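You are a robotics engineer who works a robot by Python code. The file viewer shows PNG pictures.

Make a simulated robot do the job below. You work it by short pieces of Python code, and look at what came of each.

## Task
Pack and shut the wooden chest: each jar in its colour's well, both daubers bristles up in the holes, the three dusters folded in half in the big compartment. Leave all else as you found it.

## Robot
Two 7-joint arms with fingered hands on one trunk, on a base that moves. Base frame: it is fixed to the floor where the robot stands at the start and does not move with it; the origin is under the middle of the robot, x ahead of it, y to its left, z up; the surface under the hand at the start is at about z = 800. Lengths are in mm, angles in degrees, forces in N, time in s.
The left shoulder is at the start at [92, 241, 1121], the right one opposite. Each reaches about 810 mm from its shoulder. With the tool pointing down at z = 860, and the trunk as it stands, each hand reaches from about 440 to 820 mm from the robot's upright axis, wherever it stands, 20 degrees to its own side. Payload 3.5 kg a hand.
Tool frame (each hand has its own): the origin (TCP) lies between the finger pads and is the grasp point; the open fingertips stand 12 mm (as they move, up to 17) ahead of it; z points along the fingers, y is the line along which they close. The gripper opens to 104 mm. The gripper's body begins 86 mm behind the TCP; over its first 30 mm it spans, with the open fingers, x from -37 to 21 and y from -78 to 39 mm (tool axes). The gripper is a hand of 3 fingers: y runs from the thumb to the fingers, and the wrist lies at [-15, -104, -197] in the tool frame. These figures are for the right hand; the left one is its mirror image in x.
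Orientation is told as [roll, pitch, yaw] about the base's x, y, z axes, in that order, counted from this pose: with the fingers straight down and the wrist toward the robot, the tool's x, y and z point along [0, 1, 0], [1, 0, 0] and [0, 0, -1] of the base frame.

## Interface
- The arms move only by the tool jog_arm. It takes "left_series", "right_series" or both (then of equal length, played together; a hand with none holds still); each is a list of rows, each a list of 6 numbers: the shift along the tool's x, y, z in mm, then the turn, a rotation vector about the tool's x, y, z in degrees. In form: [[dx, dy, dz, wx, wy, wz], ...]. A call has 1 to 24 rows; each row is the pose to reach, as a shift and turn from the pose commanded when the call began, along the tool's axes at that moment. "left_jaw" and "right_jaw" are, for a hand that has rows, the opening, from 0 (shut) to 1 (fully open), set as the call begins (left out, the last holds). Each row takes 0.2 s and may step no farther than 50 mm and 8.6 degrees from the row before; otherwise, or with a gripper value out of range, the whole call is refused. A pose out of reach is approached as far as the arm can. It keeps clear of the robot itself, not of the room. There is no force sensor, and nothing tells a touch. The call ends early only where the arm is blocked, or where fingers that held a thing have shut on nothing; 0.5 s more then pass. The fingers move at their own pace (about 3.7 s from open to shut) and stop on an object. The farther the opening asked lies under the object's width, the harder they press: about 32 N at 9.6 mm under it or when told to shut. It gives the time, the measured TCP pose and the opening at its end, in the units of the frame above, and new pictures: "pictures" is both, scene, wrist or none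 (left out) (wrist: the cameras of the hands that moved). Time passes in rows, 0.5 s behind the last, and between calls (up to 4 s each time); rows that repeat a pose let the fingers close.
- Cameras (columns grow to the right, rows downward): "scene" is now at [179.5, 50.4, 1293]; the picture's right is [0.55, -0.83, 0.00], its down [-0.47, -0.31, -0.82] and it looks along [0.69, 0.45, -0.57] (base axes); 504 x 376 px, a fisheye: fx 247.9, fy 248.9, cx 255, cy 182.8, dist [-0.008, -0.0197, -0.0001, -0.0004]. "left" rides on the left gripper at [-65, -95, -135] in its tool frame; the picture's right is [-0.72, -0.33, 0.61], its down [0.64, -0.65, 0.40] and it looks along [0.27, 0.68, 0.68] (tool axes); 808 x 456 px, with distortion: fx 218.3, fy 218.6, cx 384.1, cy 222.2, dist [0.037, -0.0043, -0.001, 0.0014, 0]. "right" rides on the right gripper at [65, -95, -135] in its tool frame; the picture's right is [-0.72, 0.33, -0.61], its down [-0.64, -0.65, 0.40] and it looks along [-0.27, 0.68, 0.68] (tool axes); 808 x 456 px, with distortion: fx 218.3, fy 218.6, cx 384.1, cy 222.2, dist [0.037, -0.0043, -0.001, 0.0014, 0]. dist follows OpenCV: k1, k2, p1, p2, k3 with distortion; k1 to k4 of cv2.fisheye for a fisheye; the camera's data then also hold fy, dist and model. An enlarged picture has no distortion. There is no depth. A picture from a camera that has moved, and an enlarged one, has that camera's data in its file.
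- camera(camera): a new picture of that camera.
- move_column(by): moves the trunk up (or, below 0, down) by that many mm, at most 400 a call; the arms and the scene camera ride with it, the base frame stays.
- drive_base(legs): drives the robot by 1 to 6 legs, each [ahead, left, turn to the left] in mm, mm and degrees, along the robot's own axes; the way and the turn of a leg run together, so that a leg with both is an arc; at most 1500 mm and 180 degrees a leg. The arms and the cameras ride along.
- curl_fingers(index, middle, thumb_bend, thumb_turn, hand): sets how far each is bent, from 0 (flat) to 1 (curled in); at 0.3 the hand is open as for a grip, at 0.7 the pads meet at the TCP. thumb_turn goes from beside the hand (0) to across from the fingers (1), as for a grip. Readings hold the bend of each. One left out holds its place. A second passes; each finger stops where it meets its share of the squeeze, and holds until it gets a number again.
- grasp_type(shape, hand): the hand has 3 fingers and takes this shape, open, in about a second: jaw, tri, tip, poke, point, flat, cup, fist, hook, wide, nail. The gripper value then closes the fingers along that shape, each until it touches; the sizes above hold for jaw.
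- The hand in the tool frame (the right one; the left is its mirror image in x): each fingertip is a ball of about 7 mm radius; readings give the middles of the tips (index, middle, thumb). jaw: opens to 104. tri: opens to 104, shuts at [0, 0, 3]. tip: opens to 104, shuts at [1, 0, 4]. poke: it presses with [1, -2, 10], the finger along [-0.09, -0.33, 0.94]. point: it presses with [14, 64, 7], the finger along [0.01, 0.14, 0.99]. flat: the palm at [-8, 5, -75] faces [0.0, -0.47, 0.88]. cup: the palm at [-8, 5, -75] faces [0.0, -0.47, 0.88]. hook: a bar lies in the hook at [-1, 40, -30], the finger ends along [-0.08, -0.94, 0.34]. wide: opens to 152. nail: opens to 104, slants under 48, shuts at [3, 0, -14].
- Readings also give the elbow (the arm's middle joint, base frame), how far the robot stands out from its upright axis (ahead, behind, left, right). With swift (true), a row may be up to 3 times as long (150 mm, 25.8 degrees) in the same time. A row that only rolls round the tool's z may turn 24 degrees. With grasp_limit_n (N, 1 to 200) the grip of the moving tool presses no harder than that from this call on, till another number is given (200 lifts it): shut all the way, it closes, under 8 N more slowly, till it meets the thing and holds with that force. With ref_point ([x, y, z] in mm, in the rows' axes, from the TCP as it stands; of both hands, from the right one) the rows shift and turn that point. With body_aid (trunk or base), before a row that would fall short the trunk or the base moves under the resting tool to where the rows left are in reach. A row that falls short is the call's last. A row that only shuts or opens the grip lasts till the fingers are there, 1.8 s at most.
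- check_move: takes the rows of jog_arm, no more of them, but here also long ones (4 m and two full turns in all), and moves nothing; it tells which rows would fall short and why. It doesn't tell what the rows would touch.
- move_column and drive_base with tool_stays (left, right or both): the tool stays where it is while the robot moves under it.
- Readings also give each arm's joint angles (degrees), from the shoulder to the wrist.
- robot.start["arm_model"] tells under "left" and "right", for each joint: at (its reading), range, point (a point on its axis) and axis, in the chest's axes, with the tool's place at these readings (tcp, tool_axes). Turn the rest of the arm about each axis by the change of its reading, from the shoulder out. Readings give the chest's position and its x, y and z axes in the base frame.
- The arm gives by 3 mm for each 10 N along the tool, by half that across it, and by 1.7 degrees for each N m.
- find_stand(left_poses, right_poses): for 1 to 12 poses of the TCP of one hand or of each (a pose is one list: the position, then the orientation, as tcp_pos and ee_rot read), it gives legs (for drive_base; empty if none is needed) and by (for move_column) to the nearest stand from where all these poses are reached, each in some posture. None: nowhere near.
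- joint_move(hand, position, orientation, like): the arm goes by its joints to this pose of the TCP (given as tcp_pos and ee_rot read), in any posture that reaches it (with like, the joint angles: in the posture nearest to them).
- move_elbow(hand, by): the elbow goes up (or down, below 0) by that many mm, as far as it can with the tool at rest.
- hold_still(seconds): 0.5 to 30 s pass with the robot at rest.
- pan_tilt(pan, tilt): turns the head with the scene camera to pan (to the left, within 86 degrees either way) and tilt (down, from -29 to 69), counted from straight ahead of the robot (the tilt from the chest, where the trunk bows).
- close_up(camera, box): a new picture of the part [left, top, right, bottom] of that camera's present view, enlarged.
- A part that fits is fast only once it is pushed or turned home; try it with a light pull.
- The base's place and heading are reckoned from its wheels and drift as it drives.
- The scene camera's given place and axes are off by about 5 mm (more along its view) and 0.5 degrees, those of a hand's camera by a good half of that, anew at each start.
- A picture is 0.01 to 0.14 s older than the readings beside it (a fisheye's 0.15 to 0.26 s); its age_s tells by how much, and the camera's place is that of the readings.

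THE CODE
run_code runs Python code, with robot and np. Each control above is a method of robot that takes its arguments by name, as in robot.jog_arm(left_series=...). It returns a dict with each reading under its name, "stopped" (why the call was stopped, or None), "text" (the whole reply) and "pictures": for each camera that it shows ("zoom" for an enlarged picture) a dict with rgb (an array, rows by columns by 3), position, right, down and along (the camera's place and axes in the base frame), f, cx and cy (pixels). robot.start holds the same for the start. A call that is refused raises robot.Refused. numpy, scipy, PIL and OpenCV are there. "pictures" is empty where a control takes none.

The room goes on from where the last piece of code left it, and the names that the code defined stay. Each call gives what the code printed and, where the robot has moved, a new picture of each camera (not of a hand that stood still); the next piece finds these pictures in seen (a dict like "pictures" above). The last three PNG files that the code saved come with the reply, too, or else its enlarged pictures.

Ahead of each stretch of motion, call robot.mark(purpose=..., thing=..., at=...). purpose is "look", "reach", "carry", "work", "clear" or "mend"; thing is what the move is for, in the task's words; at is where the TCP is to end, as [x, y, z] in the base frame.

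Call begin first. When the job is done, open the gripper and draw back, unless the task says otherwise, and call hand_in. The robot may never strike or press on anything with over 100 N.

Request:
begin()

```text
The code runs in /workdir/runs/start0.
time_s: 0.0
left_tcp_pos: [317.4, 457.4, 1089.7]
left_ee_rot: [0.0, 0.0, 0.0]
left_opening: 103.5
left_shape: jaw
left_bend: [0.3, 0.3, 0.3, 0.97]
left_fingertips: [[-5.9, 58.1, 2.3], [11.1, 59.6, 3.6], [0.2, -59.0, 1.8]]
left_joint angles: [84.0, 124.0, -43.3, 127.3, 110.8, -71.9, 11.9]
left_elbow: [-47.0, 501.0, 1187.0]
right_tcp_pos: [471.8, 28.9, 1124.4]
right_ee_rot: [0.0, 0.0, 0.0]
right_opening: 103.5
right_shape: jaw
right_bend: [0.3, 0.3, 0.3, 0.97]
right_fingertips: [[6.2, 58.2, 3.5], [-10.7, 59.1, 4.4], [-0.2, -59.2, 2.3]]
right_joint angles: [130.1, 9.2, -81.6, 97.7, -97.4, 98.0, -92.6]
right_elbow: [356.0, -261.0, 1269.0]
trunk travel left (down, up): [-219.0, 535.0]
robot x, y, heading: [-2.2, -2.5, 0.0]
stands out: [550.0, 240.0, 570.0, 320.0]
chest position: [72.6, 0.0, 1124.9]
chest axes: [[0.9795, 0.0, -0.2016], [0.0, 1.0, 0.0], [0.2016, 0.0, 0.9795]]
head pan, tilt: [33.5, 34.7]
at 0 s; pictures: scene, right, left
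```

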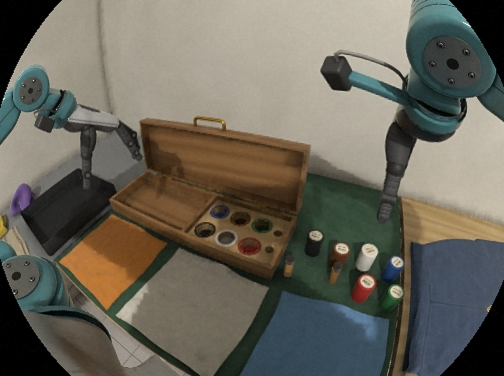

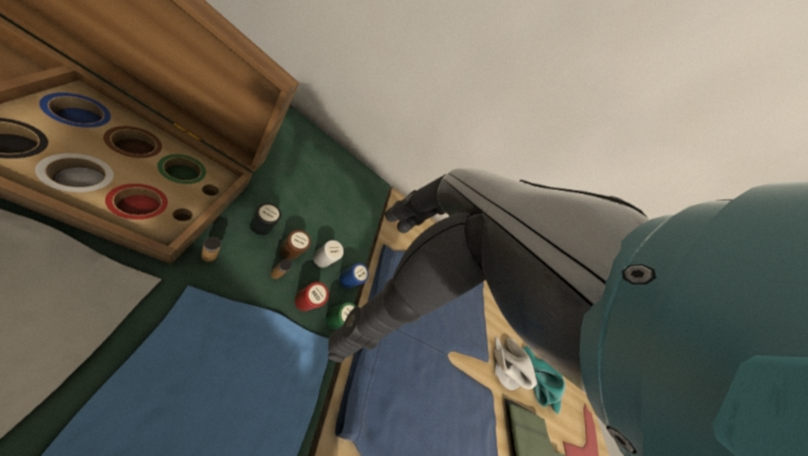

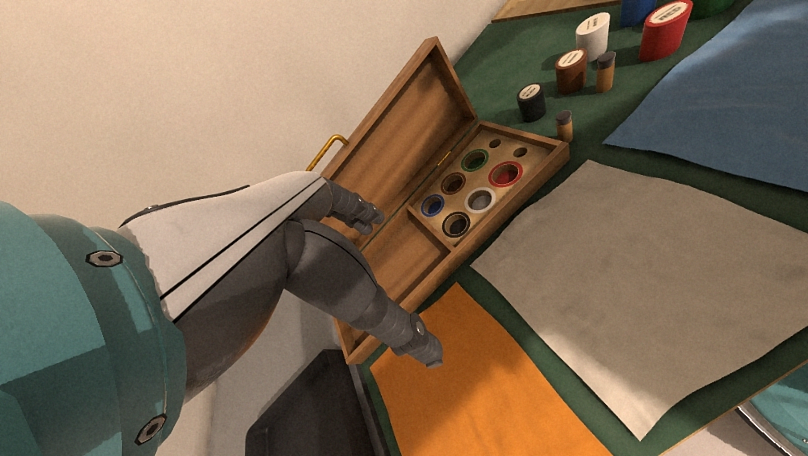

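```python
import numpy as np, cv2, json
from PIL import Image
print(robot.start.keys())
for k,v in robot.start['pictures'].items():
    print(k,{a:(b if a!='rgb' else b.shape) for a,b in v.items()})
print(robot.start['arm_model'])
print(robot.start['text'])
import os; print(os.getcwd(), os.listdir('.'))
z=robot.close_up(camera='scene',box=[250,190,430,330])
print({a:(b if a!='rgb' else b.shape) for a,b in z['pictures']['zoom'].items()})
z2=robot.close_up(camera='scene',box=[90,100,330,290])
z3=robot.close_up(camera='scene',box=[30,190,280,376])
```

```text
dict_keys(['stopped', 'text', 'time_s', 'left_tcp_pos', 'left_ee_rot', 'left_opening', 'left_shape', 'left_bend', 'left_fingertips', 'left_joint angles', 'left_elbow', 'right_tcp_pos', 'right_ee_rot', 'right_opening', 'right_shape', 'right_bend', 'right_fingertips', 'right_joint angles', 'right_elbow', 'trunk travel left (down, up)', 'robot x, y, heading', 'stands out', 'chest position', 'chest axes', 'head pan, tilt', 'pictures', 'arm_model'])
scene {'position': array([ 179.5,   50.4, 1293. ]), 'right': array([ 0.5521, -0.8338,  0.    ]), 'down': array([-0.475 , -0.3145, -0.8218]), 'along': array([ 0.6853,  0.4537, -0.5697]), 'f': 247.9, 'cx': 255.0, 'cy': 182.8, 'fy': 248.9, 'dist': array([-0.008 , -0.0197, -0.0001, -0.0004]), 'model': 'fisheye', 'age_s': 0.186, 'rgb': (376, 504, 3)}
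right {'position': array([ 375.8,   93.5, 1259.7]), 'right': array([ 0.3272, -0.7188,  0.6133]), 'down': array([-0.6533, -0.6411, -0.4028]), 'along': array([ 0.6827, -0.2688, -0.6794]), 'f': 218.3, 'cx': 384.1, 'cy': 222.2, 'fy': 218.6, 'dist': array([ 0.037 , -0.0043, -0.001 ,  0.0014,  0.    ]), 'model': 'radial', 'age_s': 0.04, 'rgb': (456, 808, 3)}
left {'position': array([ 223. ,  392.2, 1224.2]), 'right': array([-0.3268, -0.7194, -0.6129]), 'down': array([-0.6532,  0.6406, -0.4036]), 'along': array([ 0.6831,  0.2684, -0.6793]), 'f': 218.3, 'cx': 384.1, 'cy': 222.2, 'fy': 218.6, 'dist': array([ 0.037 , -0.0043, -0.001 ,  0.0014,  0.    ]), 'model': 'radial', 'age_s': 0.033, 'rgb': (456, 808, 3)}
{'left': {'at': [84.01, 124.05, -43.31, 127.29, 110.78, -71.95, 11.93], 'range': [[-66.0, 170.0], [-23.0, 147.0], [-147.0, 147.0], [2.0, 144.0], [-164.0, 164.0], [-115.0, 115.0], [-172.0, 172.0]], 'point': [[20.0, 173.5, 0.0], [20.0, 240.5, 0.0], [-30.4, 315.5, 5.3], [-129.5, 501.5, 36.7], [-55.6, 509.6, 93.6], [104.9, 472.4, 186.9], [146.1, 472.4, 150.6]], 'axis': [[0.0, -1.0, 0.0], [0.1044, 0.0, 0.9945], [0.5568, -0.8286, -0.0585], [0.528, 0.4074, -0.7451], [-0.8475, 0.1964, -0.4931], [-0.1363, -0.9784, -0.1555], [-0.7504, -0.0005, 0.661]], 'slides': [False, False, False, False, False, False, False], 'tcp': [246.9, 457.4, 14.7], 'tool_axes': [[-0.0003, 1.0, 0.0003], [0.9795, 0.0003, 0.2015], [0.2015, 0.0004, -0.9795]]}, 'right': {'at': [130.12, 9.23, -81.58, 97.73, -97.41, 98.03, -92.65], 'range': [[-66.0, 170.0], [-23.0, 147.0], [-147.0, 147.0], [2.0, 144.0], [-164.0, 164.0], [-115.0, 115.0], [-172.0, 172.0]], 'point': [[20.0, -173.5, 0.0], [20.0, -240.5, 0.0], [88.3, -255.0, 57.5], [248.4, -260.8, 198.0], [263.3, -173.5, 228.2], [249.2, 13.7, 252.2], [290.4, 13.7, 215.8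]], 'axis': [[0.0, -1.0, 0.0], [0.6444, 0.0, -0.7647], [0.7548, -0.1604, 0.636], [-0.6554, -0.1446, 0.7413], [-0.0749, 0.9891, 0.1267], [-0.6608, 0.0459, -0.7492], [0.75, 0.0003, -0.6614]], 'slides': [False, False, False, False, False, False, False], 'tcp': [391.1, 28.9, 80.0], 'tool_axes': [[-0.0004, 1.0, 0.0], [0.9796, 0.0004, 0.2009], [0.2009, 0.0, -0.9796]]}}
time_s: 0.0
left_tcp_pos: [317.4, 457.4, 1089.7]
left_ee_rot: [0.0, 0.0, 0.0]
left_opening: 103.5
left_shape: jaw
left_bend: [0.3, 0.3, 0.3, 0.97]
left_fingertips: [[-5.9, 58.1, 2.3], [11.1, 59.6, 3.6], [0.2, -59.0, 1.8]]
left_joint angles: [84.0, 124.0, -43.3, 127.3, 110.8, -71.9, 11.9]
left_elbow: [-47.0, 501.0, 1187.0]
right_tcp_pos: [471.8, 28.9, 1124.4]
right_ee_rot: [0.0, 0.0, 0.0]
right_opening: 103.5
right_shape: jaw
right_bend: [0.3, 0.3, 0.3, 0.97]
right_fingertips: [[6.2, 58.2, 3.5], [-10.7, 59.1, 4.4], [-0.2, -59.2, 2.3]]
right_joint angles: [130.1, 9.2, -81.6, 97.7, -97.4, 98.0, -92.6]
right_elbow: [356.0, -261.0, 1269.0]
trunk travel left (down, up): [-219.0, 535.0]
robot x, y, heading: [-2.2, -2.5, 0.0]
stands out: [550.0, 240.0, 570.0, 320.0]
chest position: [72.6, 0.0, 1124.9]
chest axes: [[0.9795, 0.0, -0.2016], [0.0, 1.0, 0.0], [0.2016, 0.0, 0.9795]]
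head pan, tilt: [33.5, 34.7]
/workdir/runs/start0 ['now.json', '.link', '.new', '.mark', '.shown', 'printed.txt', 'pics']
{'position': array([ 179.5,   50.4, 1293. ]), 'right': array([ 0.5521, -0.8338,  0.    ]), 'down': array([-0.475 , -0.3145, -0.8218]), 'along': array([ 0.6853,  0.4537, -0.5697]), 'f': 467.2, 'cx': 10.7, 'cy': 38.5, 'age_s': 0.186, 'rgb': (504, 504, 3)}
at 0 s; pictures: 002_zoom.png, 003_zoom.png, 004_zoom.png
```

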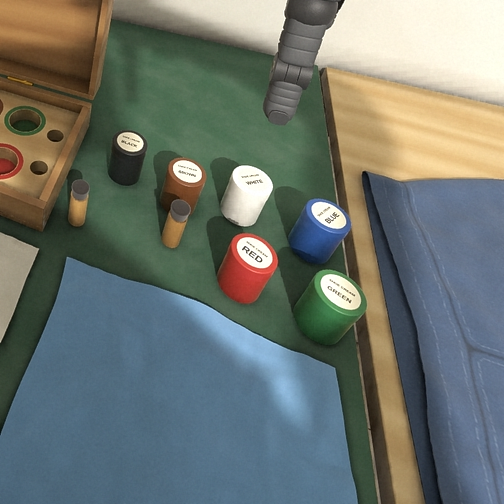

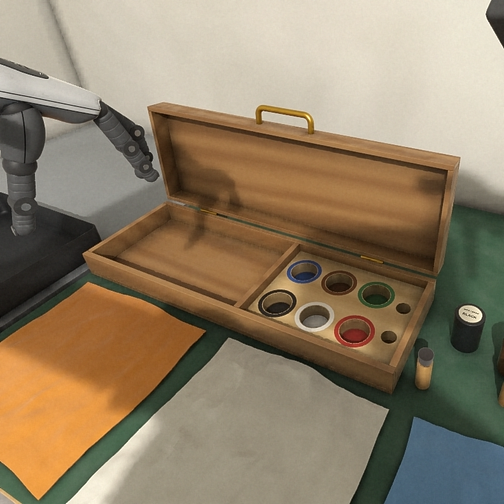

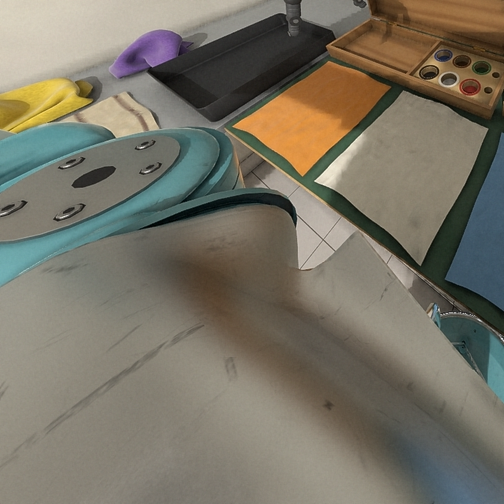

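```python
from scipy.spatial.transform import Rotation as Rot
from scipy.optimize import least_squares
def cam_R(c): return np.stack([np.array(c['right'],float),np.array(c['down'],float),np.array(c['along'],float)],1)
def Kmat(c): return np.array([[c['f'],0,c['cx']],[0,c.get('fy',c['f']),c['cy']],[0,0,1.]])
def proj(c,P):
    P=np.atleast_2d(np.array(P,float)); Q=(P-np.array(c['position']))@cam_R(c)
    m=c.get('model'); fx=c['f']; fy=c.get('fy',fx)
    if m=='fisheye':
        r=np.hypot(Q[:,0],Q[:,1]); th=np.arctan2(r,Q[:,2]); k=c['dist']
        td=th*(1+k[0]*th**2+k[1]*th**4+k[2]*th**6+k[3]*th**8)
        x=Q[:,0]/np.maximum(r,1e-9)*td; y=Q[:,1]/np.maximum(r,1e-9)*td
        bad=th>1.5
    else:
        x=Q[:,0]/Q[:,2]; y=Q[:,1]/Q[:,2]; bad=Q[:,2]<=0
        if m=='radial':
            k1,k2,p1,p2,k3=c['dist']; r2=x*x+y*y; bad=bad|(r2>6)
            s=1+k1*r2+k2*r2**2+k3*r2**3
            x,y=x*s+2*p1*x*y+p2*(r2+2*x*x), y*s+p1*(r2+2*y*y)+2*p2*x*y
    uv=np.stack([fx*x+c['cx'],fy*y+c['cy']],1); uv[bad]=-1e4
    return uv
def ray(c,uv):
    uv=np.array(uv,float).reshape(-1,1,2); m=c.get('model')
    if m=='fisheye':
        fx=c['f']; fy=c['fy']; k=c['dist']
        x=(uv[:,0,0]-c['cx'])/fx; y=(uv[:,0,1]-c['cy'])/fy; td=np.hypot(x,y); th=td.copy()
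        for _ in range(20):
            f=th*(1+k[0]*th**2+k[1]*th**4+k[2]*th**6+k[3]*th**8)-td
            df=1+3*k[0]*th**2+5*k[1]*th**4+7*k[2]*th**6+9*k[3]*th**8
            th-=f/df
        d=np.stack([np.sin(th)*x/np.maximum(td,1e-9),np.sin(th)*y/np.maximum(td,1e-9),np.cos(th)],1)
    else:
        if m=='radial':
            n=cv2.undistortPointsIter(uv,Kmat(c),np.array(c['dist']),None,None,(cv2.TERM_CRITERIA_COUNT|cv2.TERM_CRITERIA_EPS,100,1e-9)).reshape(-1,2)
        else:
            n=(uv.reshape(-1,2)-[c['cx'],c['cy']])/[c['f'],c.get('fy',c['f'])]
        d=np.c_[n,np.ones(len(n))]
    d=d@cam_R(c).T
    return d/np.linalg.norm(d,axis=1,keepdims=True)
def onz(c,uv,z):
    d=ray(c,uv); p=np.array(c['position'],float)
    return p+d*((z-p[2])/d[:,2])[:,None]
def tri(*obs):
    A=np.zeros((3,3));b=np.zeros(3);L=[]
    for c,uv in obs:
        d=ray(c,uv)[0];p=np.array(c['position'],float);M=np.eye(3)-np.outer(d,d);A+=M;b+=M@p;L.append((M,p))
    X=np.linalg.solve(A,b)
    return X,[round(float(np.linalg.norm(M@(X-p))),1) for M,p in L]
def topview(c,z,xr,yr,s=1.0,grid=50):
    xs=np.arange(xr[1],xr[0],-1/s); ys=np.arange(yr[1],yr[0],-1/s)
    X,Y=np.meshgrid(xs,ys,indexing='ij')
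    uv=proj(c,np.stack([X.ravel(),Y.ravel(),np.full(X.size,z)],1)).astype(np.float32)
    im=cv2.remap(np.ascontiguousarray(c['rgb']),uv[:,0].reshape(X.shape),uv[:,1].reshape(X.shape),cv2.INTER_CUBIC)
    if grid:
        ov=im.copy()
        for x in range(int(np.ceil(xr[0]/grid)*grid),int(xr[1])+1,grid):
            r=int(round((xr[1]-x)*s)); cv2.line(ov,(0,r),(im.shape[1],r),(255,255,0),1); cv2.putText(im,str(x),(2,r-2),0,0.4,(255,255,0),1)
        for y in range(int(np.ceil(yr[0]/grid)*grid),int(yr[1])+1,grid):
            q=int(round((yr[1]-y)*s)); cv2.line(ov,(q,0),(q,im.shape[0]),(255,255,0),1); cv2.putText(im,str(y),(q+2,12),0,0.4,(255,255,0),1)
        im=cv2.addWeighted(im,0.75,ov,0.25,0)
    return im
def save(im,n): Image.fromarray(im).save(n)
S0=robot.start['pictures']
for k in S0: save(topview(S0[k],800,(150,850),(-300,800),0.9),f'top_{k}.png')
```

```text
at 0 s; pictures: top_scene.png, top_right.png, top_left.png
```

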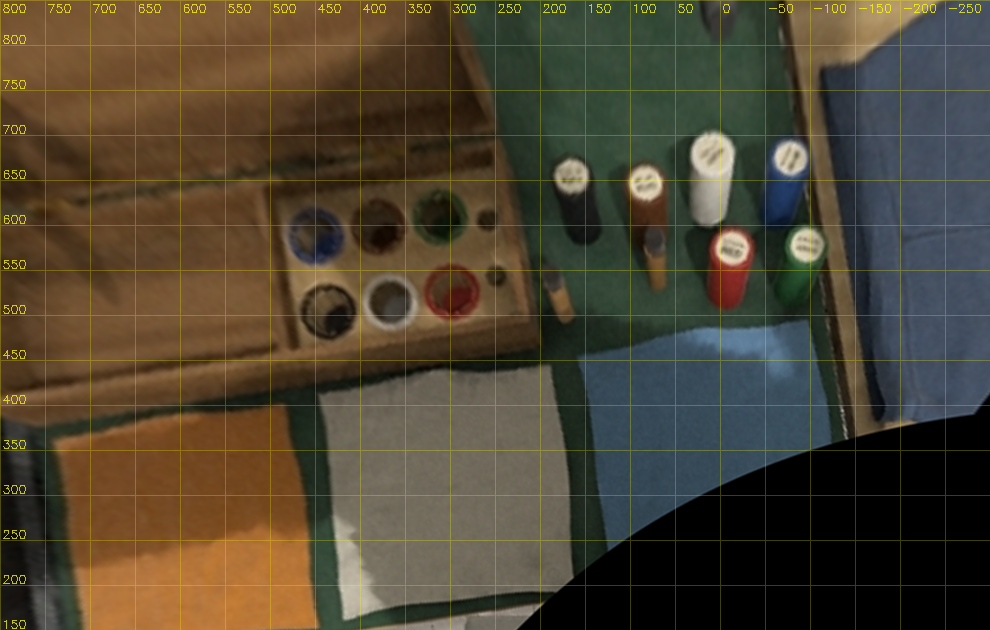

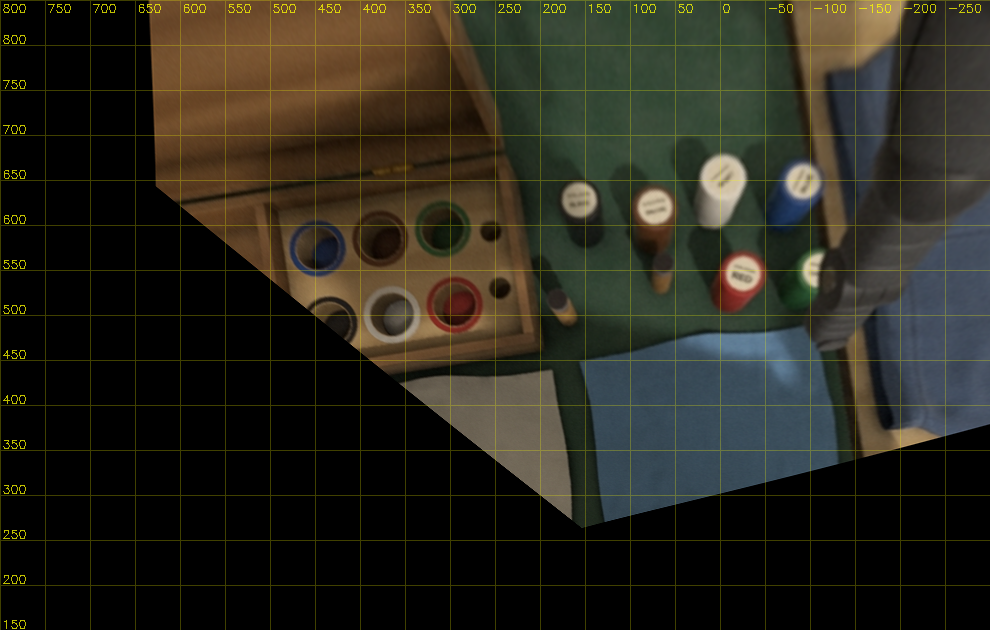

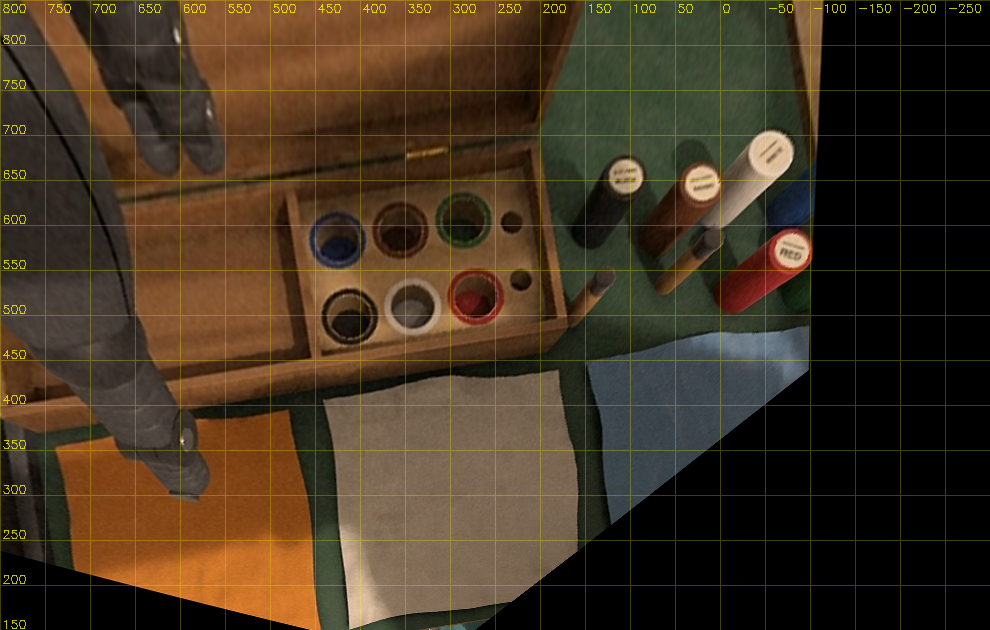

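```python
SZ={'scene':(504,376),'left':(808,456),'right':(808,456)}
CUR=dict(S0)
def zoom_pts(cam,pts,pad=5,c=None):
    c=c or CUR[cam]; uv=proj(c,pts); W,H=SZ[cam]
    lo=uv.min(0)-pad; hi=uv.max(0)+pad
    box=[int(max(0,lo[0])),int(max(0,lo[1])),int(min(W,hi[0])),int(min(H,hi[1]))]
    r=robot.close_up(camera=cam,box=box)
    return r['pictures']['zoom']
wp=[[440,200,800],[680,220,840],[640,500,840],[420,470,800]]
Zw={k:zoom_pts(k,wp) for k in ['scene','right','left']}
for k,z in Zw.items(): print(k,{a:(b if a!='rgb' else b.shape) for a,b in z.items()})
```

```text
scene {'position': array([ 179.5,   50.4, 1293. ]), 'right': array([ 0.5521, -0.8338,  0.    ]), 'down': array([-0.475 , -0.3145, -0.8218]), 'along': array([ 0.6853,  0.4537, -0.5697]), 'f': 815.7, 'cx': 313.9, 'cy': 55.9, 'age_s': 0.186, 'rgb': (504, 504, 3)}
right {'position': array([ 375.8,   93.5, 1259.7]), 'right': array([ 0.3272, -0.7188,  0.6133]), 'down': array([-0.6533, -0.6411, -0.4028]), 'along': array([ 0.6827, -0.2688, -0.6794]), 'f': 437.9, 'cx': 811.6, 'cy': 344.4, 'age_s': 0.04, 'rgb': (455, 808, 3)}
left {'position': array([ 223. ,  392.2, 1224.2]), 'right': array([-0.3268, -0.7194, -0.6129]), 'down': array([-0.6532,  0.6406, -0.4036]), 'along': array([ 0.6831,  0.2684, -0.6793]), 'f': 618.9, 'cx': 130.2, 'cy': 314.3, 'age_s': 0.033, 'rgb': (455, 808, 3)}
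at 0 s; pictures: 005_zoom.png, 006_zoom.png, 007_zoom.png
```

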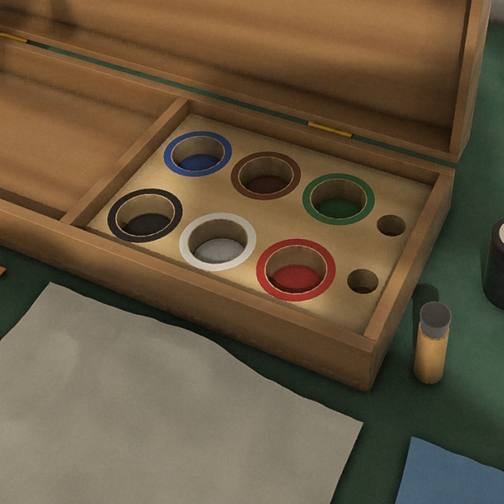

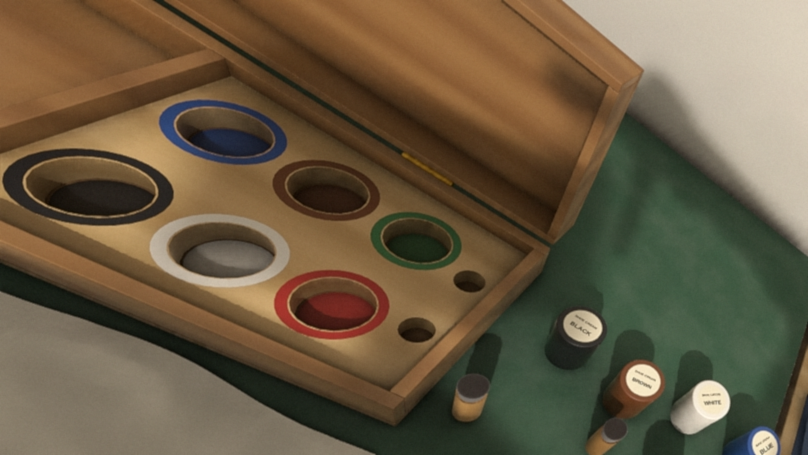

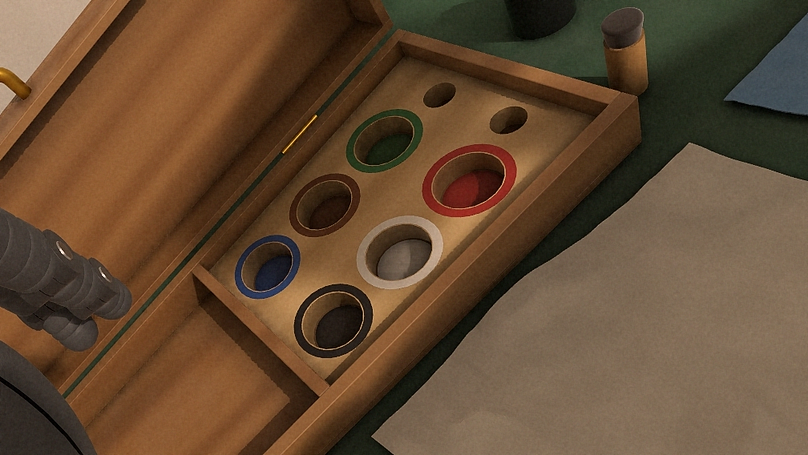

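```python
W0={'blue':[(197.5,153),(222.5,132),(267.5,266.5)],'brown':[(266,175),(326.5,189.5),(325,205)],'green':[(338.5,198.5),(416.5,240.5),(385,140.5)],
'black':[(145,215),(88,186.5),(333.5,320.5)],'white':[(218,241),(220,250.5),(400,252.5)],'red':[(296,269.5),(332,304),(469,180)],
'hb':[(391,225.5),(469.5,281.5),(439.5,95)],'hf':[(362.5,281),(416,329.5),(508.5,120)],
'cFR_top':[(376,343),(403,400),(638,96)],'cBR_top':[(455,170),(550,247),(399,29)],'cFR_bot':[(371,391),(397,425),(641,141)],
'daub1top':[(435.5,315),(473,386),(622,20)]}
np.set_printoptions(precision=1,suppress=True)
for k,v in W0.items():
    X,e=tri((Zw['scene'],v[0]),(Zw['right'],v[1]),(Zw['left'],v[2])); X2,e2=tri((Zw['right'],v[1]),(Zw['left'],v[2]))
    print(k,X,e,X2,e2)
jp=[[490,190,800],[650,170,860],[650,-90,860],[500,-110,800]]
Zj={k:zoom_pts(k,jp) for k in ['scene','right','left']}
```

```text
blue [558.7 422.4 830.1] [2.2, 1.8, 2.6] [557.5 422.9 830.2] [1.9, 1.9]
brown [569.2 357.6 830.1] [1.9, 2.2, 3.0] [568.2 358.1 830.1] [2.4, 2.4]
green [578.9 292.6 830.6] [1.4, 1.9, 2.9] [578.4 292.8 830.1] [2.4, 2.4]
black [479.9 409.6 830.7] [2.8, 2.2, 3.1] [478.4 410.3 830.9] [2.3, 2.3]
white [490.  344.8 830.7] [2.8, 1.9, 3.3] [488.8 345.6 830.3] [2.2, 2.2]
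red [500.2 280.2 831.2] [2.0, 1.7, 2.9] [499.4 280.7 830.8] [2.1, 2.1]
hb [577.9 243.4 829.6] [1.1, 1.4, 2.4] [578.1 243.2 828.4] [1.8, 1.8]
hf [518.5 234.2 830.7] [1.4, 1.4, 2.8] [518.3 234.2 829.5] [2.0, 2.0]
cFR_top [465.2 193.8 847.8] [3.9, 3.7, 7.5] [464.9 193.1 843.5] [5.4, 5.4]
cBR_top [646.5 223.5 845.6] [0.4, 2.8, 2.7] [647.  223.3 845.3] [2.7, 2.7]
cFR_bot [461.4 193.6 803.4] [3.0, 0.9, 3.8] [460.8 193.5 800.6] [2.2, 2.2]
daub1top [496.2 168.1 864.9] [0.9, 1.3, 2.2] [496.4 167.7 863.7] [1.7, 1.7]
at 0 s; pictures: 008_zoom.png, 009_zoom.png, 010_zoom.png
```

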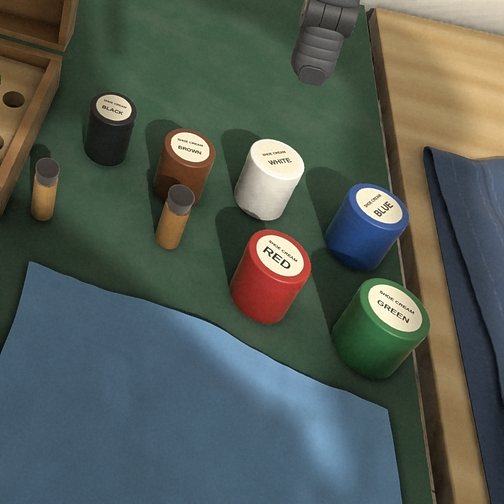

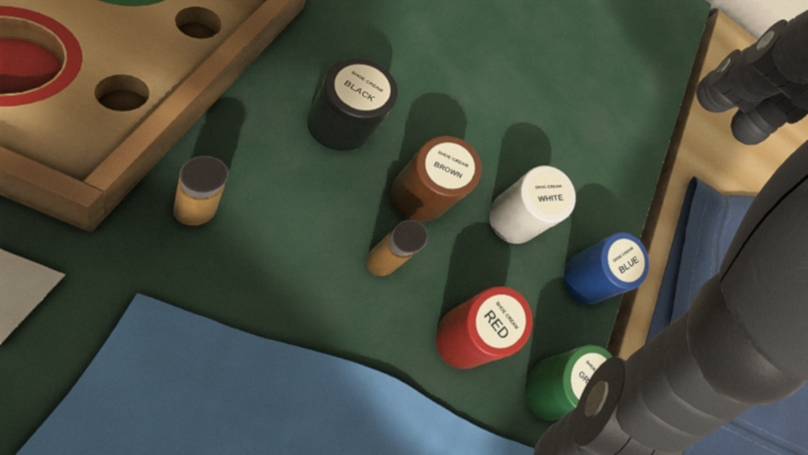

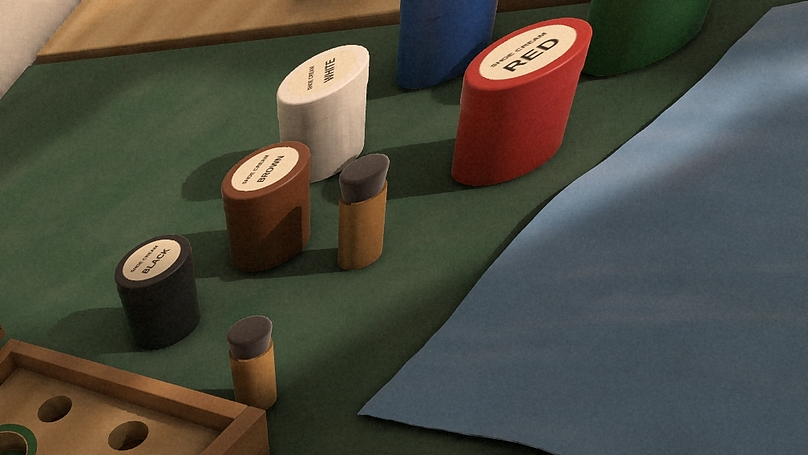

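```python
from scipy.ndimage import map_coordinates, gaussian_filter
def circ_fit(c,P,r,tol=3.0,n=72,it=3,dbg=False):
    # fit horizontal circle edge at height P[2]; returns centre (on that plane), radius, rms
    P=np.array(P,float).copy(); img=c['rgb'].astype(float)
    for k in range(it):
        a=np.linspace(0,2*np.pi,n,endpoint=False); rr=r+np.linspace(-tol,tol,41)
        pts=np.stack([P[0]+np.outer(np.cos(a),rr),P[1]+np.outer(np.sin(a),rr),np.full((n,41),P[2])],-1)
        uv=proj(c,pts.reshape(-1,3))
        v=np.stack([map_coordinates(img[...,j],[uv[:,1],uv[:,0]],order=1,mode='nearest') for j in range(3)],-1).reshape(n,41,3)
        v=gaussian_filter(v,(0,1.5,0)); g=np.linalg.norm(np.gradient(v,axis=1),axis=2)
        j=g[:,2:-2].argmax(1)+2; e=pts[np.arange(n),j,:2]
        ok=(uv.reshape(n,41,2)[:,20,0]>2)&(uv.reshape(n,41,2)[:,20,0]<img.shape[1]-2)&(uv.reshape(n,41,2)[:,20,1]>2)&(uv.reshape(n,41,2)[:,20,1]<img.shape[0]-2)
        s=least_squares(lambda p:np.hypot(e[ok,0]-p[0],e[ok,1]-p[1])-p[2],[P[0],P[1],r],loss='cauchy',f_scale=0.25)
        P[:2]=s.x[:2]; r=s.x[2]; tol=max(1.5,tol*0.6)
    return P,r,float(np.median(np.abs(s.fun)))
J0={'black':[(113.5,107),(361,87),(152.5,259.5)],'brown':[(190,146),(450,165),(264,169.5)],'white':[(277,157),(548,194),(323,71)],
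'blue':[(380,205),(626,260),None],'red':[(280,253),(501,320),(528,52)],'green':[(395,305),None,None],
'd1':[(46,168),(204,174),(250,331)],'d2':[(180,196),(409,237),(364,168)]}
for k,v in J0.items():
    ob=[(Zj[c],p) for c,p in zip(['scene','right','left'],v) if p is not None]
    if len(ob)>1: print(k,*tri(*ob))
    else: print(k,onz(ob[0][0],ob[0][1],850))
```

```text
black [590.6 147.8 863.9] [1.2, 1.4, 2.5]
brown [584.8  75.7 863.6] [1.7, 1.6, 2.5]
white [611.   11.4 866.5] [1.6, 1.6, 1.9]
blue [607.1 -63.9 868.1] [1.4, 1.4]
red [520.5  -7.4 865.9] [2.5, 1.9, 3.4]
green [[538.7 -82.8 850. ]]
d1 [495.9 168.4 864.3] [1.4, 1.8, 2.7]
d2 [529.9  67.6 866.1] [1.5, 1.7, 1.6]
at 0 s; pictures: none, as the robot has not moved
```

```python
OBS=[]  # (camname, camdict-without-rgb, pointid, unit ray in base frame as told, sigma_rad)
def lite(c): return {k:v for k,v in c.items() if k!='rgb'}
def add_obs(cn,c,pid,P=None,uv=None,sig=0.0015):
    d=ray(c,uv)[0] if uv is not None else (np.array(P)-c['position'])/np.linalg.norm(np.array(P)-c['position'])
    OBS.append((cn,lite(c),pid,d,sig))
names=['scene','right','left']
for k,v in W0.items():
    for cn,uv in zip(names,v):
        if k in('cFR_top','cBR_top','cFR_bot','daub1top'): continue
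        P=onz(Zw[cn],uv,830.5)[0]
        r0=11 if k[0]=='h' else 28.5
        P2,r,e=circ_fit(Zw[cn],P,r0,tol=2.5)
        s=''
        if k[0]!='h':
            P3,r3,e3=circ_fit(Zw[cn],P2,21.3,tol=1.5); s=f'inner {P3} {r3:.1f} {e3:.2f}'
        print(k,cn,P2,round(r,1),round(e,2),s)
        add_obs(cn,Zw[cn],'w_'+k,P=P2,sig=0.0007)
for k,v in J0.items():
    for cn,uv in zip(names,v):
        if uv is None: continue
        P=onz(Zj[cn],uv,865)[0]
        P2,r,e=circ_fit(Zj[cn],P,9.5 if k[0]=='d' else 15,tol=2.5)
        print(k,cn,P2,round(r,1),round(e,2))
        add_obs(cn,Zj[cn],'j_'+k,P=P2,sig=0.0012)
```

```text
blue scene [560.8 421.5 830.5] 28.9 0.08 inner [561.4 421.9 830.5] 22.3 0.24
blue right [561.1 423.8 830.5] 29.2 0.11 inner [561.9 424.3 830.5] 22.6 0.23
blue left [556.3 422.7 830.5] 29.2 0.08 inner [556.8 423.1 830.5] 22.6 0.24
brown scene [570.9 357.4 830.5] 28.9 0.09 inner [571.5 357.9 830.5] 22.4 0.21
brown right [571.3 358.9 830.5] 29.2 0.08 inner [572.  359.5 830.5] 22.7 0.23
brown left [566.7 358.  830.5] 29.2 0.1 inner [567.3 357.9 830.5] 22.6 0.30
green scene [581.1 293.3 830.5] 28.9 0.08 inner [580.9 293.2 830.5] 21.7 0.16
green right [581.5 293.9 830.5] 29.2 0.08 inner [581.5 293.9 830.5] 21.9 0.11
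green left [577.  293.2 830.5] 29.3 0.1 inner [577.5 293.1 830.5] 22.5 0.24
black scene [483.2 409.1 830.5] 28.8 0.08 inner [483.6 409.5 830.5] 22.4 0.22
black right [482.3 411.6 830.5] 29.1 0.08 inner [482.9 412.3 830.5] 22.7 0.19
black left [477.9 410.2 830.5] 29.2 0.08 inner [477.9 410.2 830.5] 23.1 0.06
white scene [493.3 345.1 830.5] 28.9 0.08 inner [493.3 345.  830.5] 22.3 0.14
white right [492.6 346.7 830.5] 29.4 0.08 inner [492.7 346.6 830.5] 22.5 0.19
white left [488.3 345.3 830.5] 29.2 0.09 inner [488.1 345.6 830.5] 22.5 0.17
red scene [503.4 280.9 830.5] 28.9 0.08 inner [504.  281.2 830.5] 22.3 0.18
red right [502.8 281.6 830.5] 29.1 0.08 inner [503.5 282.  830.5] 22.5 0.19
red left [498.6 280.6 830.5] 29.2 0.08 inner [498.5 280.6 830.5] 22.2 0.16
hb scene [578.8 244.1 830.5] 11.2 0.08 
hb right [579.2 244.1 830.5] 11.1 0.09 
hb left [574.7 243.6 830.5] 11.3 0.1 
hf scene [520.5 234.9 830.5] 11.2 0.07 
hf right [520.2 234.9 830.5] 11.2 0.09 
hf left [515.8 234.1 830.5] 11.3 0.08 
black scene [590.9 148.5 865. ] 15.8 0.16
black right [592.6 147.3 865. ] 16.1 0.07
black left [587.3 149.3 865. ] 15.9 0.08
brown scene [584.3  77.2 865. ] 15.8 0.11
brown right [585.7  74.9 865. ] 16.1 0.07
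brown left [580.7  77.2 865. ] 15.9 0.08
white scene [613.1  12.6 865. ] 15.8 0.26
white right [614.8   9.4 865. ] 16.0 0.23
white left [610.  12. 865.] 16.1 0.26
blue scene [608.5 -62.2 865. ] 15.8 0.08
blue right [610.1 -66.6 865. ] 16.2 0.08
red scene [521.8  -5.8 865. ] 15.8 0.09
red right [522.2  -9.1 865. ] 16.1 0.08
red left [517.7  -6.8 865. ] 16.0 0.08
green scene [524.7 -78.  865. ] 15.8 0.13
d1 scene [497.4 169.4 865. ] 9.9 0.23
d1 right [497.8 168.5 865. ] 10.0 0.15
d1 left [493.2 168.7 865. ] 10.1 0.33
d2 scene [532.7  68.7 865. ] 10.2 0.18
d2 right [532.6  67.  865. ] 9.8 0.15
d2 left [528.5  67.5 865. ] 10.4 0.32
at 0 s; pictures: none, as the robot has not moved
```

```python
CAL={k:np.zeros(6) for k in names}
def fix(cn,c,cal=None):
    d=(cal or CAL)[cn]; R=cam_R(c); U,_,Vt=np.linalg.svd(R); R=U@Vt
    R2=R@Rot.from_rotvec(d[3:]).as_matrix(); c2=dict(c)
    c2['position']=np.array(c['position'])+R@d[:3]; c2['right'],c2['down'],c2['along']=R2.T
    return c2
PRI={'scene':np.array([4,4,7,.006,.006,.006]),'left':np.array([2,2,3,.0035,.0035,.0035]),'right':np.array([2,2,3,.0035,.0035,.0035])}
def bundle(verbose=True,extra=None):
    global PT
    ids=sorted({o[2] for o in OBS}); ids=[i for i in ids if len({tuple(np.round(o[1]['position'])) for o in OBS if o[2]==i})>1]
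    ob=[o for o in OBS if o[2] in ids]
    X0=[]
    for i in ids:
        A=np.zeros((3,3));b=np.zeros(3)
        for o in ob:
            if o[2]==i: M=np.eye(3)-np.outer(o[3],o[3]);A+=M;b+=M@o[1]['position']
        X0.append(np.linalg.solve(A,b))
    Rs=np.array([cam_R(o[1]) for o in ob]); ps=np.array([o[1]['position'] for o in ob]); dc=np.einsum('nij,ni->nj',Rs,np.array([o[3] for o in ob]))
    ci=np.array([names.index(o[0]) for o in ob]); pi=np.array([ids.index(o[2]) for o in ob]); sg=np.array([o[4] for o in ob])
    def res(x):
        C=x[:18].reshape(3,6); X=x[18:].reshape(-1,3)
        dR=Rot.from_rotvec(C[:,3:]).as_matrix()
        q=np.einsum('nij,ni->nj',Rs,X[pi]-ps)-C[ci,:3]; q=np.einsum('nij,ni->nj',dR[ci],q); q/=np.linalg.norm(q,axis=1,keepdims=True)
        r=[((q-dc)/sg[:,None]).ravel(),(C/np.array([PRI[n] for n in names])).ravel()]
        if extra: r.append(extra({n:C[j] for j,n in enumerate(names)},dict(zip(ids,X))))
        return np.concatenate(r)
    s=least_squares(res,np.r_[np.concatenate([CAL[n] for n in names]),np.ravel(X0)],loss='soft_l1',f_scale=2.0,x_scale=np.r_[np.tile([1,1,1,.003,.003,.003],3),np.ones(3*len(ids))])
    for j,n in enumerate(names): CAL[n]=s.x[6*j:6*j+6]
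    PT=dict(zip(ids,s.x[18:].reshape(-1,3)))
    e=np.linalg.norm(s.fun[:3*len(ob)].reshape(-1,3),axis=1)
    if verbose:
        for n in names: print(n,CAL[n][:3],np.round(np.degrees(CAL[n][3:]),2).tolist())
        for k,i in enumerate(ids): print(i,PT[i],np.round(e[pi==k],1))
    return PT
bundle()
cp=[[380,790,800],[640,780,1060],[700,200,1060],[460,190,800]]
Zc={k:zoom_pts(k,cp) for k in ['scene']}
Zl={k:zoom_pts(k,[[380,790,800],[600,770,860],[640,440,860],[420,440,800]]) for k in ['scene','left']}
```

```text
scene [-1.  -0.9 -8.4] [-0.04, -0.01, 0.01]
right [-0.5  1.   0.2] [0.03, -0.07, -0.1]
left [-0.8 -0.7  1.7] [0.08, -0.04, 0.01]
j_black [592.4 147.6 862.1] [0.1 0.1 0.1]
j_blue [610.1 -67.  862.6] [0.2 0.1]
j_brown [585.7  74.9 862.1] [0.2 0.2 0.1]
j_d1 [496.5 168.4 863.6] [0.4 0.4 0.2]
j_d2 [531.8  66.6 863.7] [0.6 0.4 0. ]
j_red [522.1  -9.7 862.1] [0.2 0.2 0.1]
j_white [615.1   9.1 862.1] [0.1 0.2 0.2]
w_black [480.3 410.6 830.4] [0.2 0.1 0.1]
w_blue [559.  423.1 830.3] [0.1 0.2 0.1]
w_brown [569.3 358.3 830.3] [0.1 0.2 0.2]
w_green [579.6 293.5 830.3] [0.  0.1 0.2]
w_hb [577.5 243.8 830.1] [0.1 0.1 0.1]
w_hf [518.5 234.4 830.2] [0.1 0.3 0.3]
w_red [501.  281.  830.4] [0.1 0.1 0.1]
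w_white [490.6 345.8 830.6] [0.1 0.1 0.1]
at 0 s; pictures: 011_zoom.png, 012_zoom.png, 013_zoom.png
```

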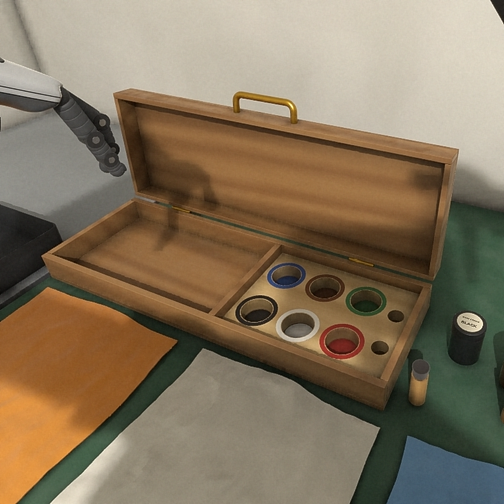

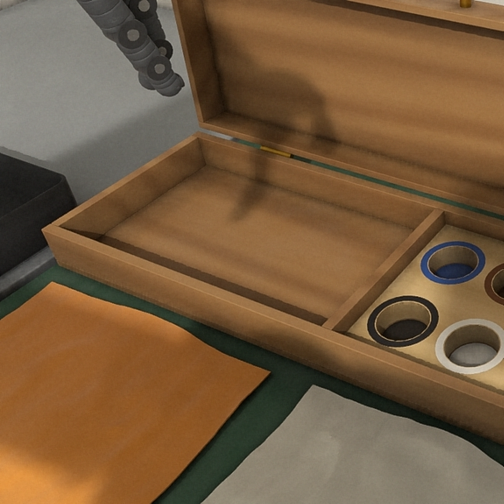

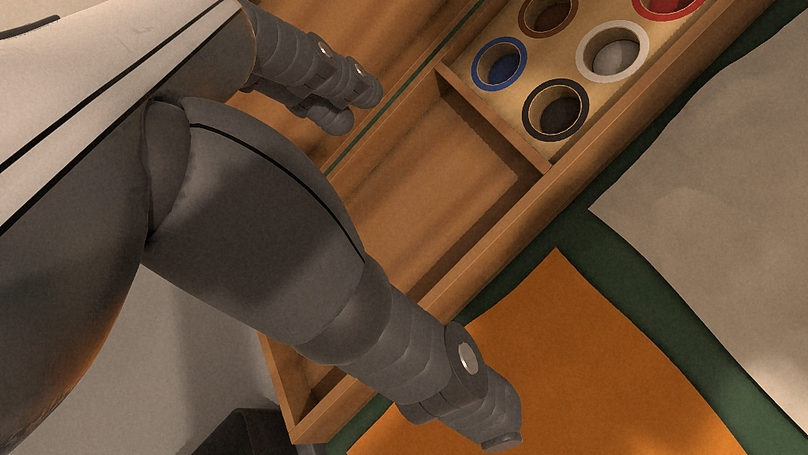

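```python
TH=np.radians(9.03); EV=np.array([np.cos(TH),np.sin(TH),0]); EU=np.array([-np.sin(TH),np.cos(TH),0]); EZ=np.array([0,0,1.])
def vu(P): P=np.array(P,float); return np.stack([P@EV,P@EU,P[...,2]],-1)
def xy(Q): Q=np.array(Q,float); return Q[...,:1]*EV+Q[...,1:2]*EU+Q[...,2:3]*EZ
F=lambda cn,c: fix(cn,c)
for k in PT: print(k,vu(PT[k]))
lp=[[640,200,850],[700,220,1050],[660,560,1080],[600,560,850]]
Zh={k:zoom_pts(k,lp) for k in ['scene','left']}
Zh['right']=zoom_pts('right',[[640,200,850],[720,220,1050],[680,330,1040],[620,330,850]])
def t3(Z,**kw):
    X,e=tri(*[(fix(cn,Z[cn]),uv) for cn,uv in kw.items()]); return vu(X),e
print('FR top',t3(Zw,scene=(376,343),right=(403,400),left=(638,96)))
print('FR bot',t3(Zw,scene=(371,391),right=(397,425),left=(641,141)))
print('BR top',t3(Zw,scene=(455,170),right=(550,247),left=(399,29)))
print('FL top',t3(Zl,scene=(41,229),left=(292,444)))
print('FL in',t3(Zl,scene=(62,227),left=(296,424)))
print('div back',t3(Zl,scene=(435,208),left=(435,68)))
print('div front',t3(Zl,scene=(323,326),left=(545,175)))
print('floor back right',t3(Zl,scene=(435,208),left=(435,68)))
print('orange corner',t3(Zl,scene=(270,373),left=(556,247)))
print('grey corner',t3(Zl,scene=(314,385),left=(587,209)))
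```

```text
j_black [608.3  52.8 862.1]
j_blue [ 592.  -161.9  862.6]
j_brown [590.2 -18.  862.1]
j_d1 [516.7  88.4 863.6]
j_d2 [535.7 -17.6 863.7]
j_red [514.2 -91.5 862.1]
j_white [608.9 -87.5 862.1]
w_black [538.8 330.1 830.4]
w_blue [618.5 330.1 830.3]
w_brown [618.5 264.5 830.3]
w_green [618.5 198.9 830.3]
w_hb [608.6 150.1 830.1]
w_hf [548.8 150.1 830.2]
w_red [538.9 198.8 830.4]
w_white [538.8 264.5 830.6]
FR top (array([489.7, 118.4, 846.6]), [2.4, 2.6, 4.9])
FR bot (array([485.8, 118.7, 801.9]), [1.2, 0.3, 1.0])
BR top (array([673.3, 119.4, 845.6]), [0.6, 1.4, 0.8])
FL top (array([483.8, 686.5, 847.9]), [0.3, 0.3])
FL in (array([498.7, 682.4, 840.3]), [0.6, 0.6])
div back (array([660.6, 374. , 847.3]), [0.7, 0.7])
div front (array([494.5, 373.9, 845.6]), [0.9, 0.9])
floor back right (array([660.6, 374. , 847.3]), [0.7, 0.7])
orange corner (array([464.6, 411.3, 805.3]), [0.2, 0.2])
grey corner (array([470.6, 372.5, 802.8]), [0.2, 0.2])
at 0 s; pictures: 014_zoom.png, 015_zoom.png, 016_zoom.png
```

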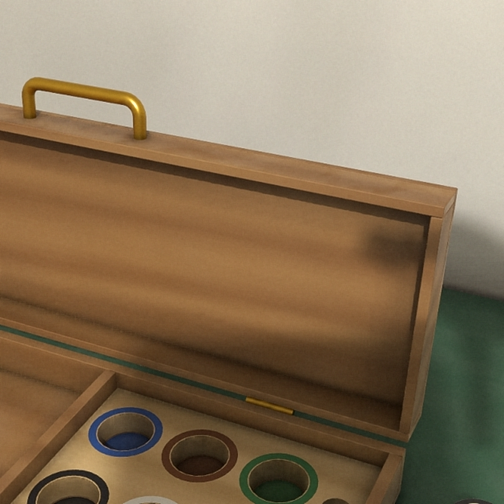

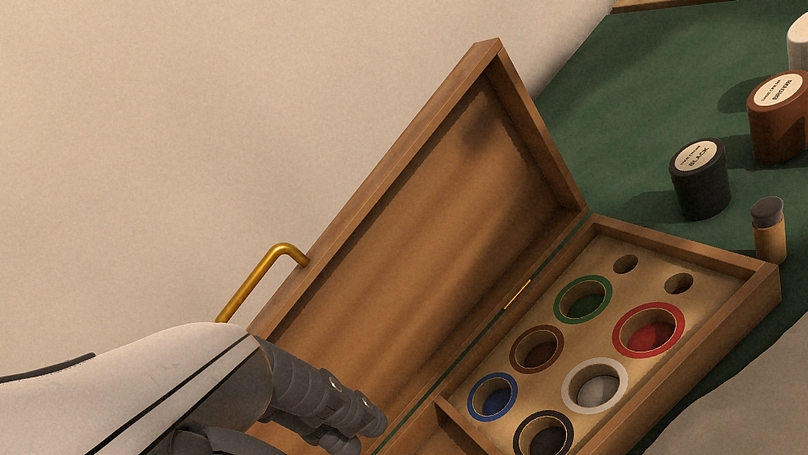

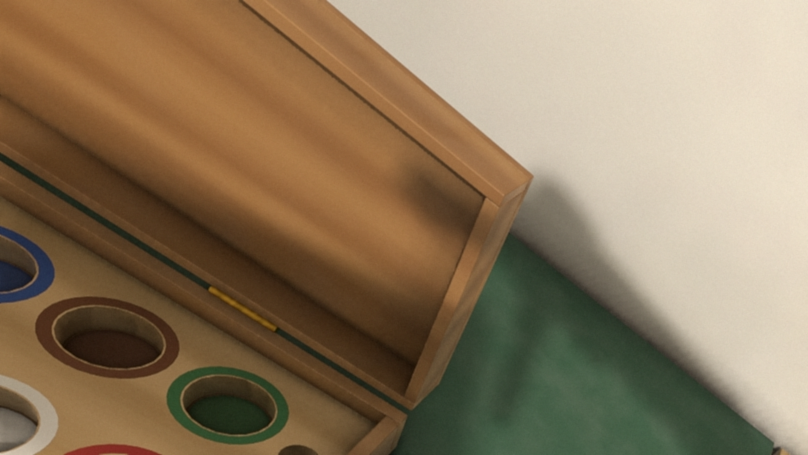

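```python
print('lid top front R',t3(Zh,scene=(444,208),left=(499,38),right=(506,196)))
print('lid top back R',t3(Zh,scene=(457,188),left=(447,45),right=(533,177)))
print('lid bottom R',t3(Zh,scene=(408,442),left=(587,207),right=(410,410)))
print('hinge a',t3(Zh,scene=(246,399),left=(504,309),right=(209,289)))
print('hinge b',t3(Zh,scene=(293,413),left=(530,281),right=(277,329)))
print('handle foot R',t3(Zh,scene=(140,136),left=(304,263)))
print('handle bend R',t3(Zh,scene=(135,101),left=(285,247)))
def wire(c,segs,col=(0,255,255),im=None,s=1):
    im=np.ascontiguousarray(c['rgb']).copy() if im is None else im
    for a,b in segs:
        P=np.linspace(a,b,12); uv=proj(c,P)
        for p,q in zip(uv[:-1],uv[1:]):
            if min(p.min(),q.min())>-3000: cv2.line(im,tuple((p*s*16).astype(int)),tuple((q*s*16).astype(int)),col,1,cv2.LINE_AA,4)
    return im
def topvu(c,z,vr,ur,s=1.0,grid=50):
    c2=dict(c)
    for k in ['position','right','down','along']: c2[k]=vu(c[k])
    return topview(c2,z,vr,ur,s,grid)
save(topvu(fix('scene',S0['scene']),802,(120,720),(-250,760),1.0),'a.png')
save(topvu(fix('left',S0['left']),802,(120,720),(-250,760),1.0),'b.png')
save(topvu(fix('scene',Zl['scene']),846,(440,720),(330,730),2.2,20),'c.png')
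```

```text
lid top front R (array([ 694.8,  118.9, 1035.8]), [0.5, 0.5, 0.7])
lid top back R (array([ 751.2,  124.7, 1029.2]), [5.1, 13.1, 8.1])
lid bottom R (array([676.4, 119.3, 851.6]), [1.3, 2.7, 1.6])
hinge a (array([673.6, 250.6, 848.4]), [0.2, 0.2, 0.4])
hinge b (array([675.8, 210.9, 846.3]), [0.0, 0.5, 0.5])
handle foot R (array([ 715.2,  356.2, 1036.1]), [0.3, 0.3])
handle bend R (array([ 712.7,  356.8, 1061.8]), [1.8, 1.8])
at 0 s; pictures: a.png, b.png, c.png
```

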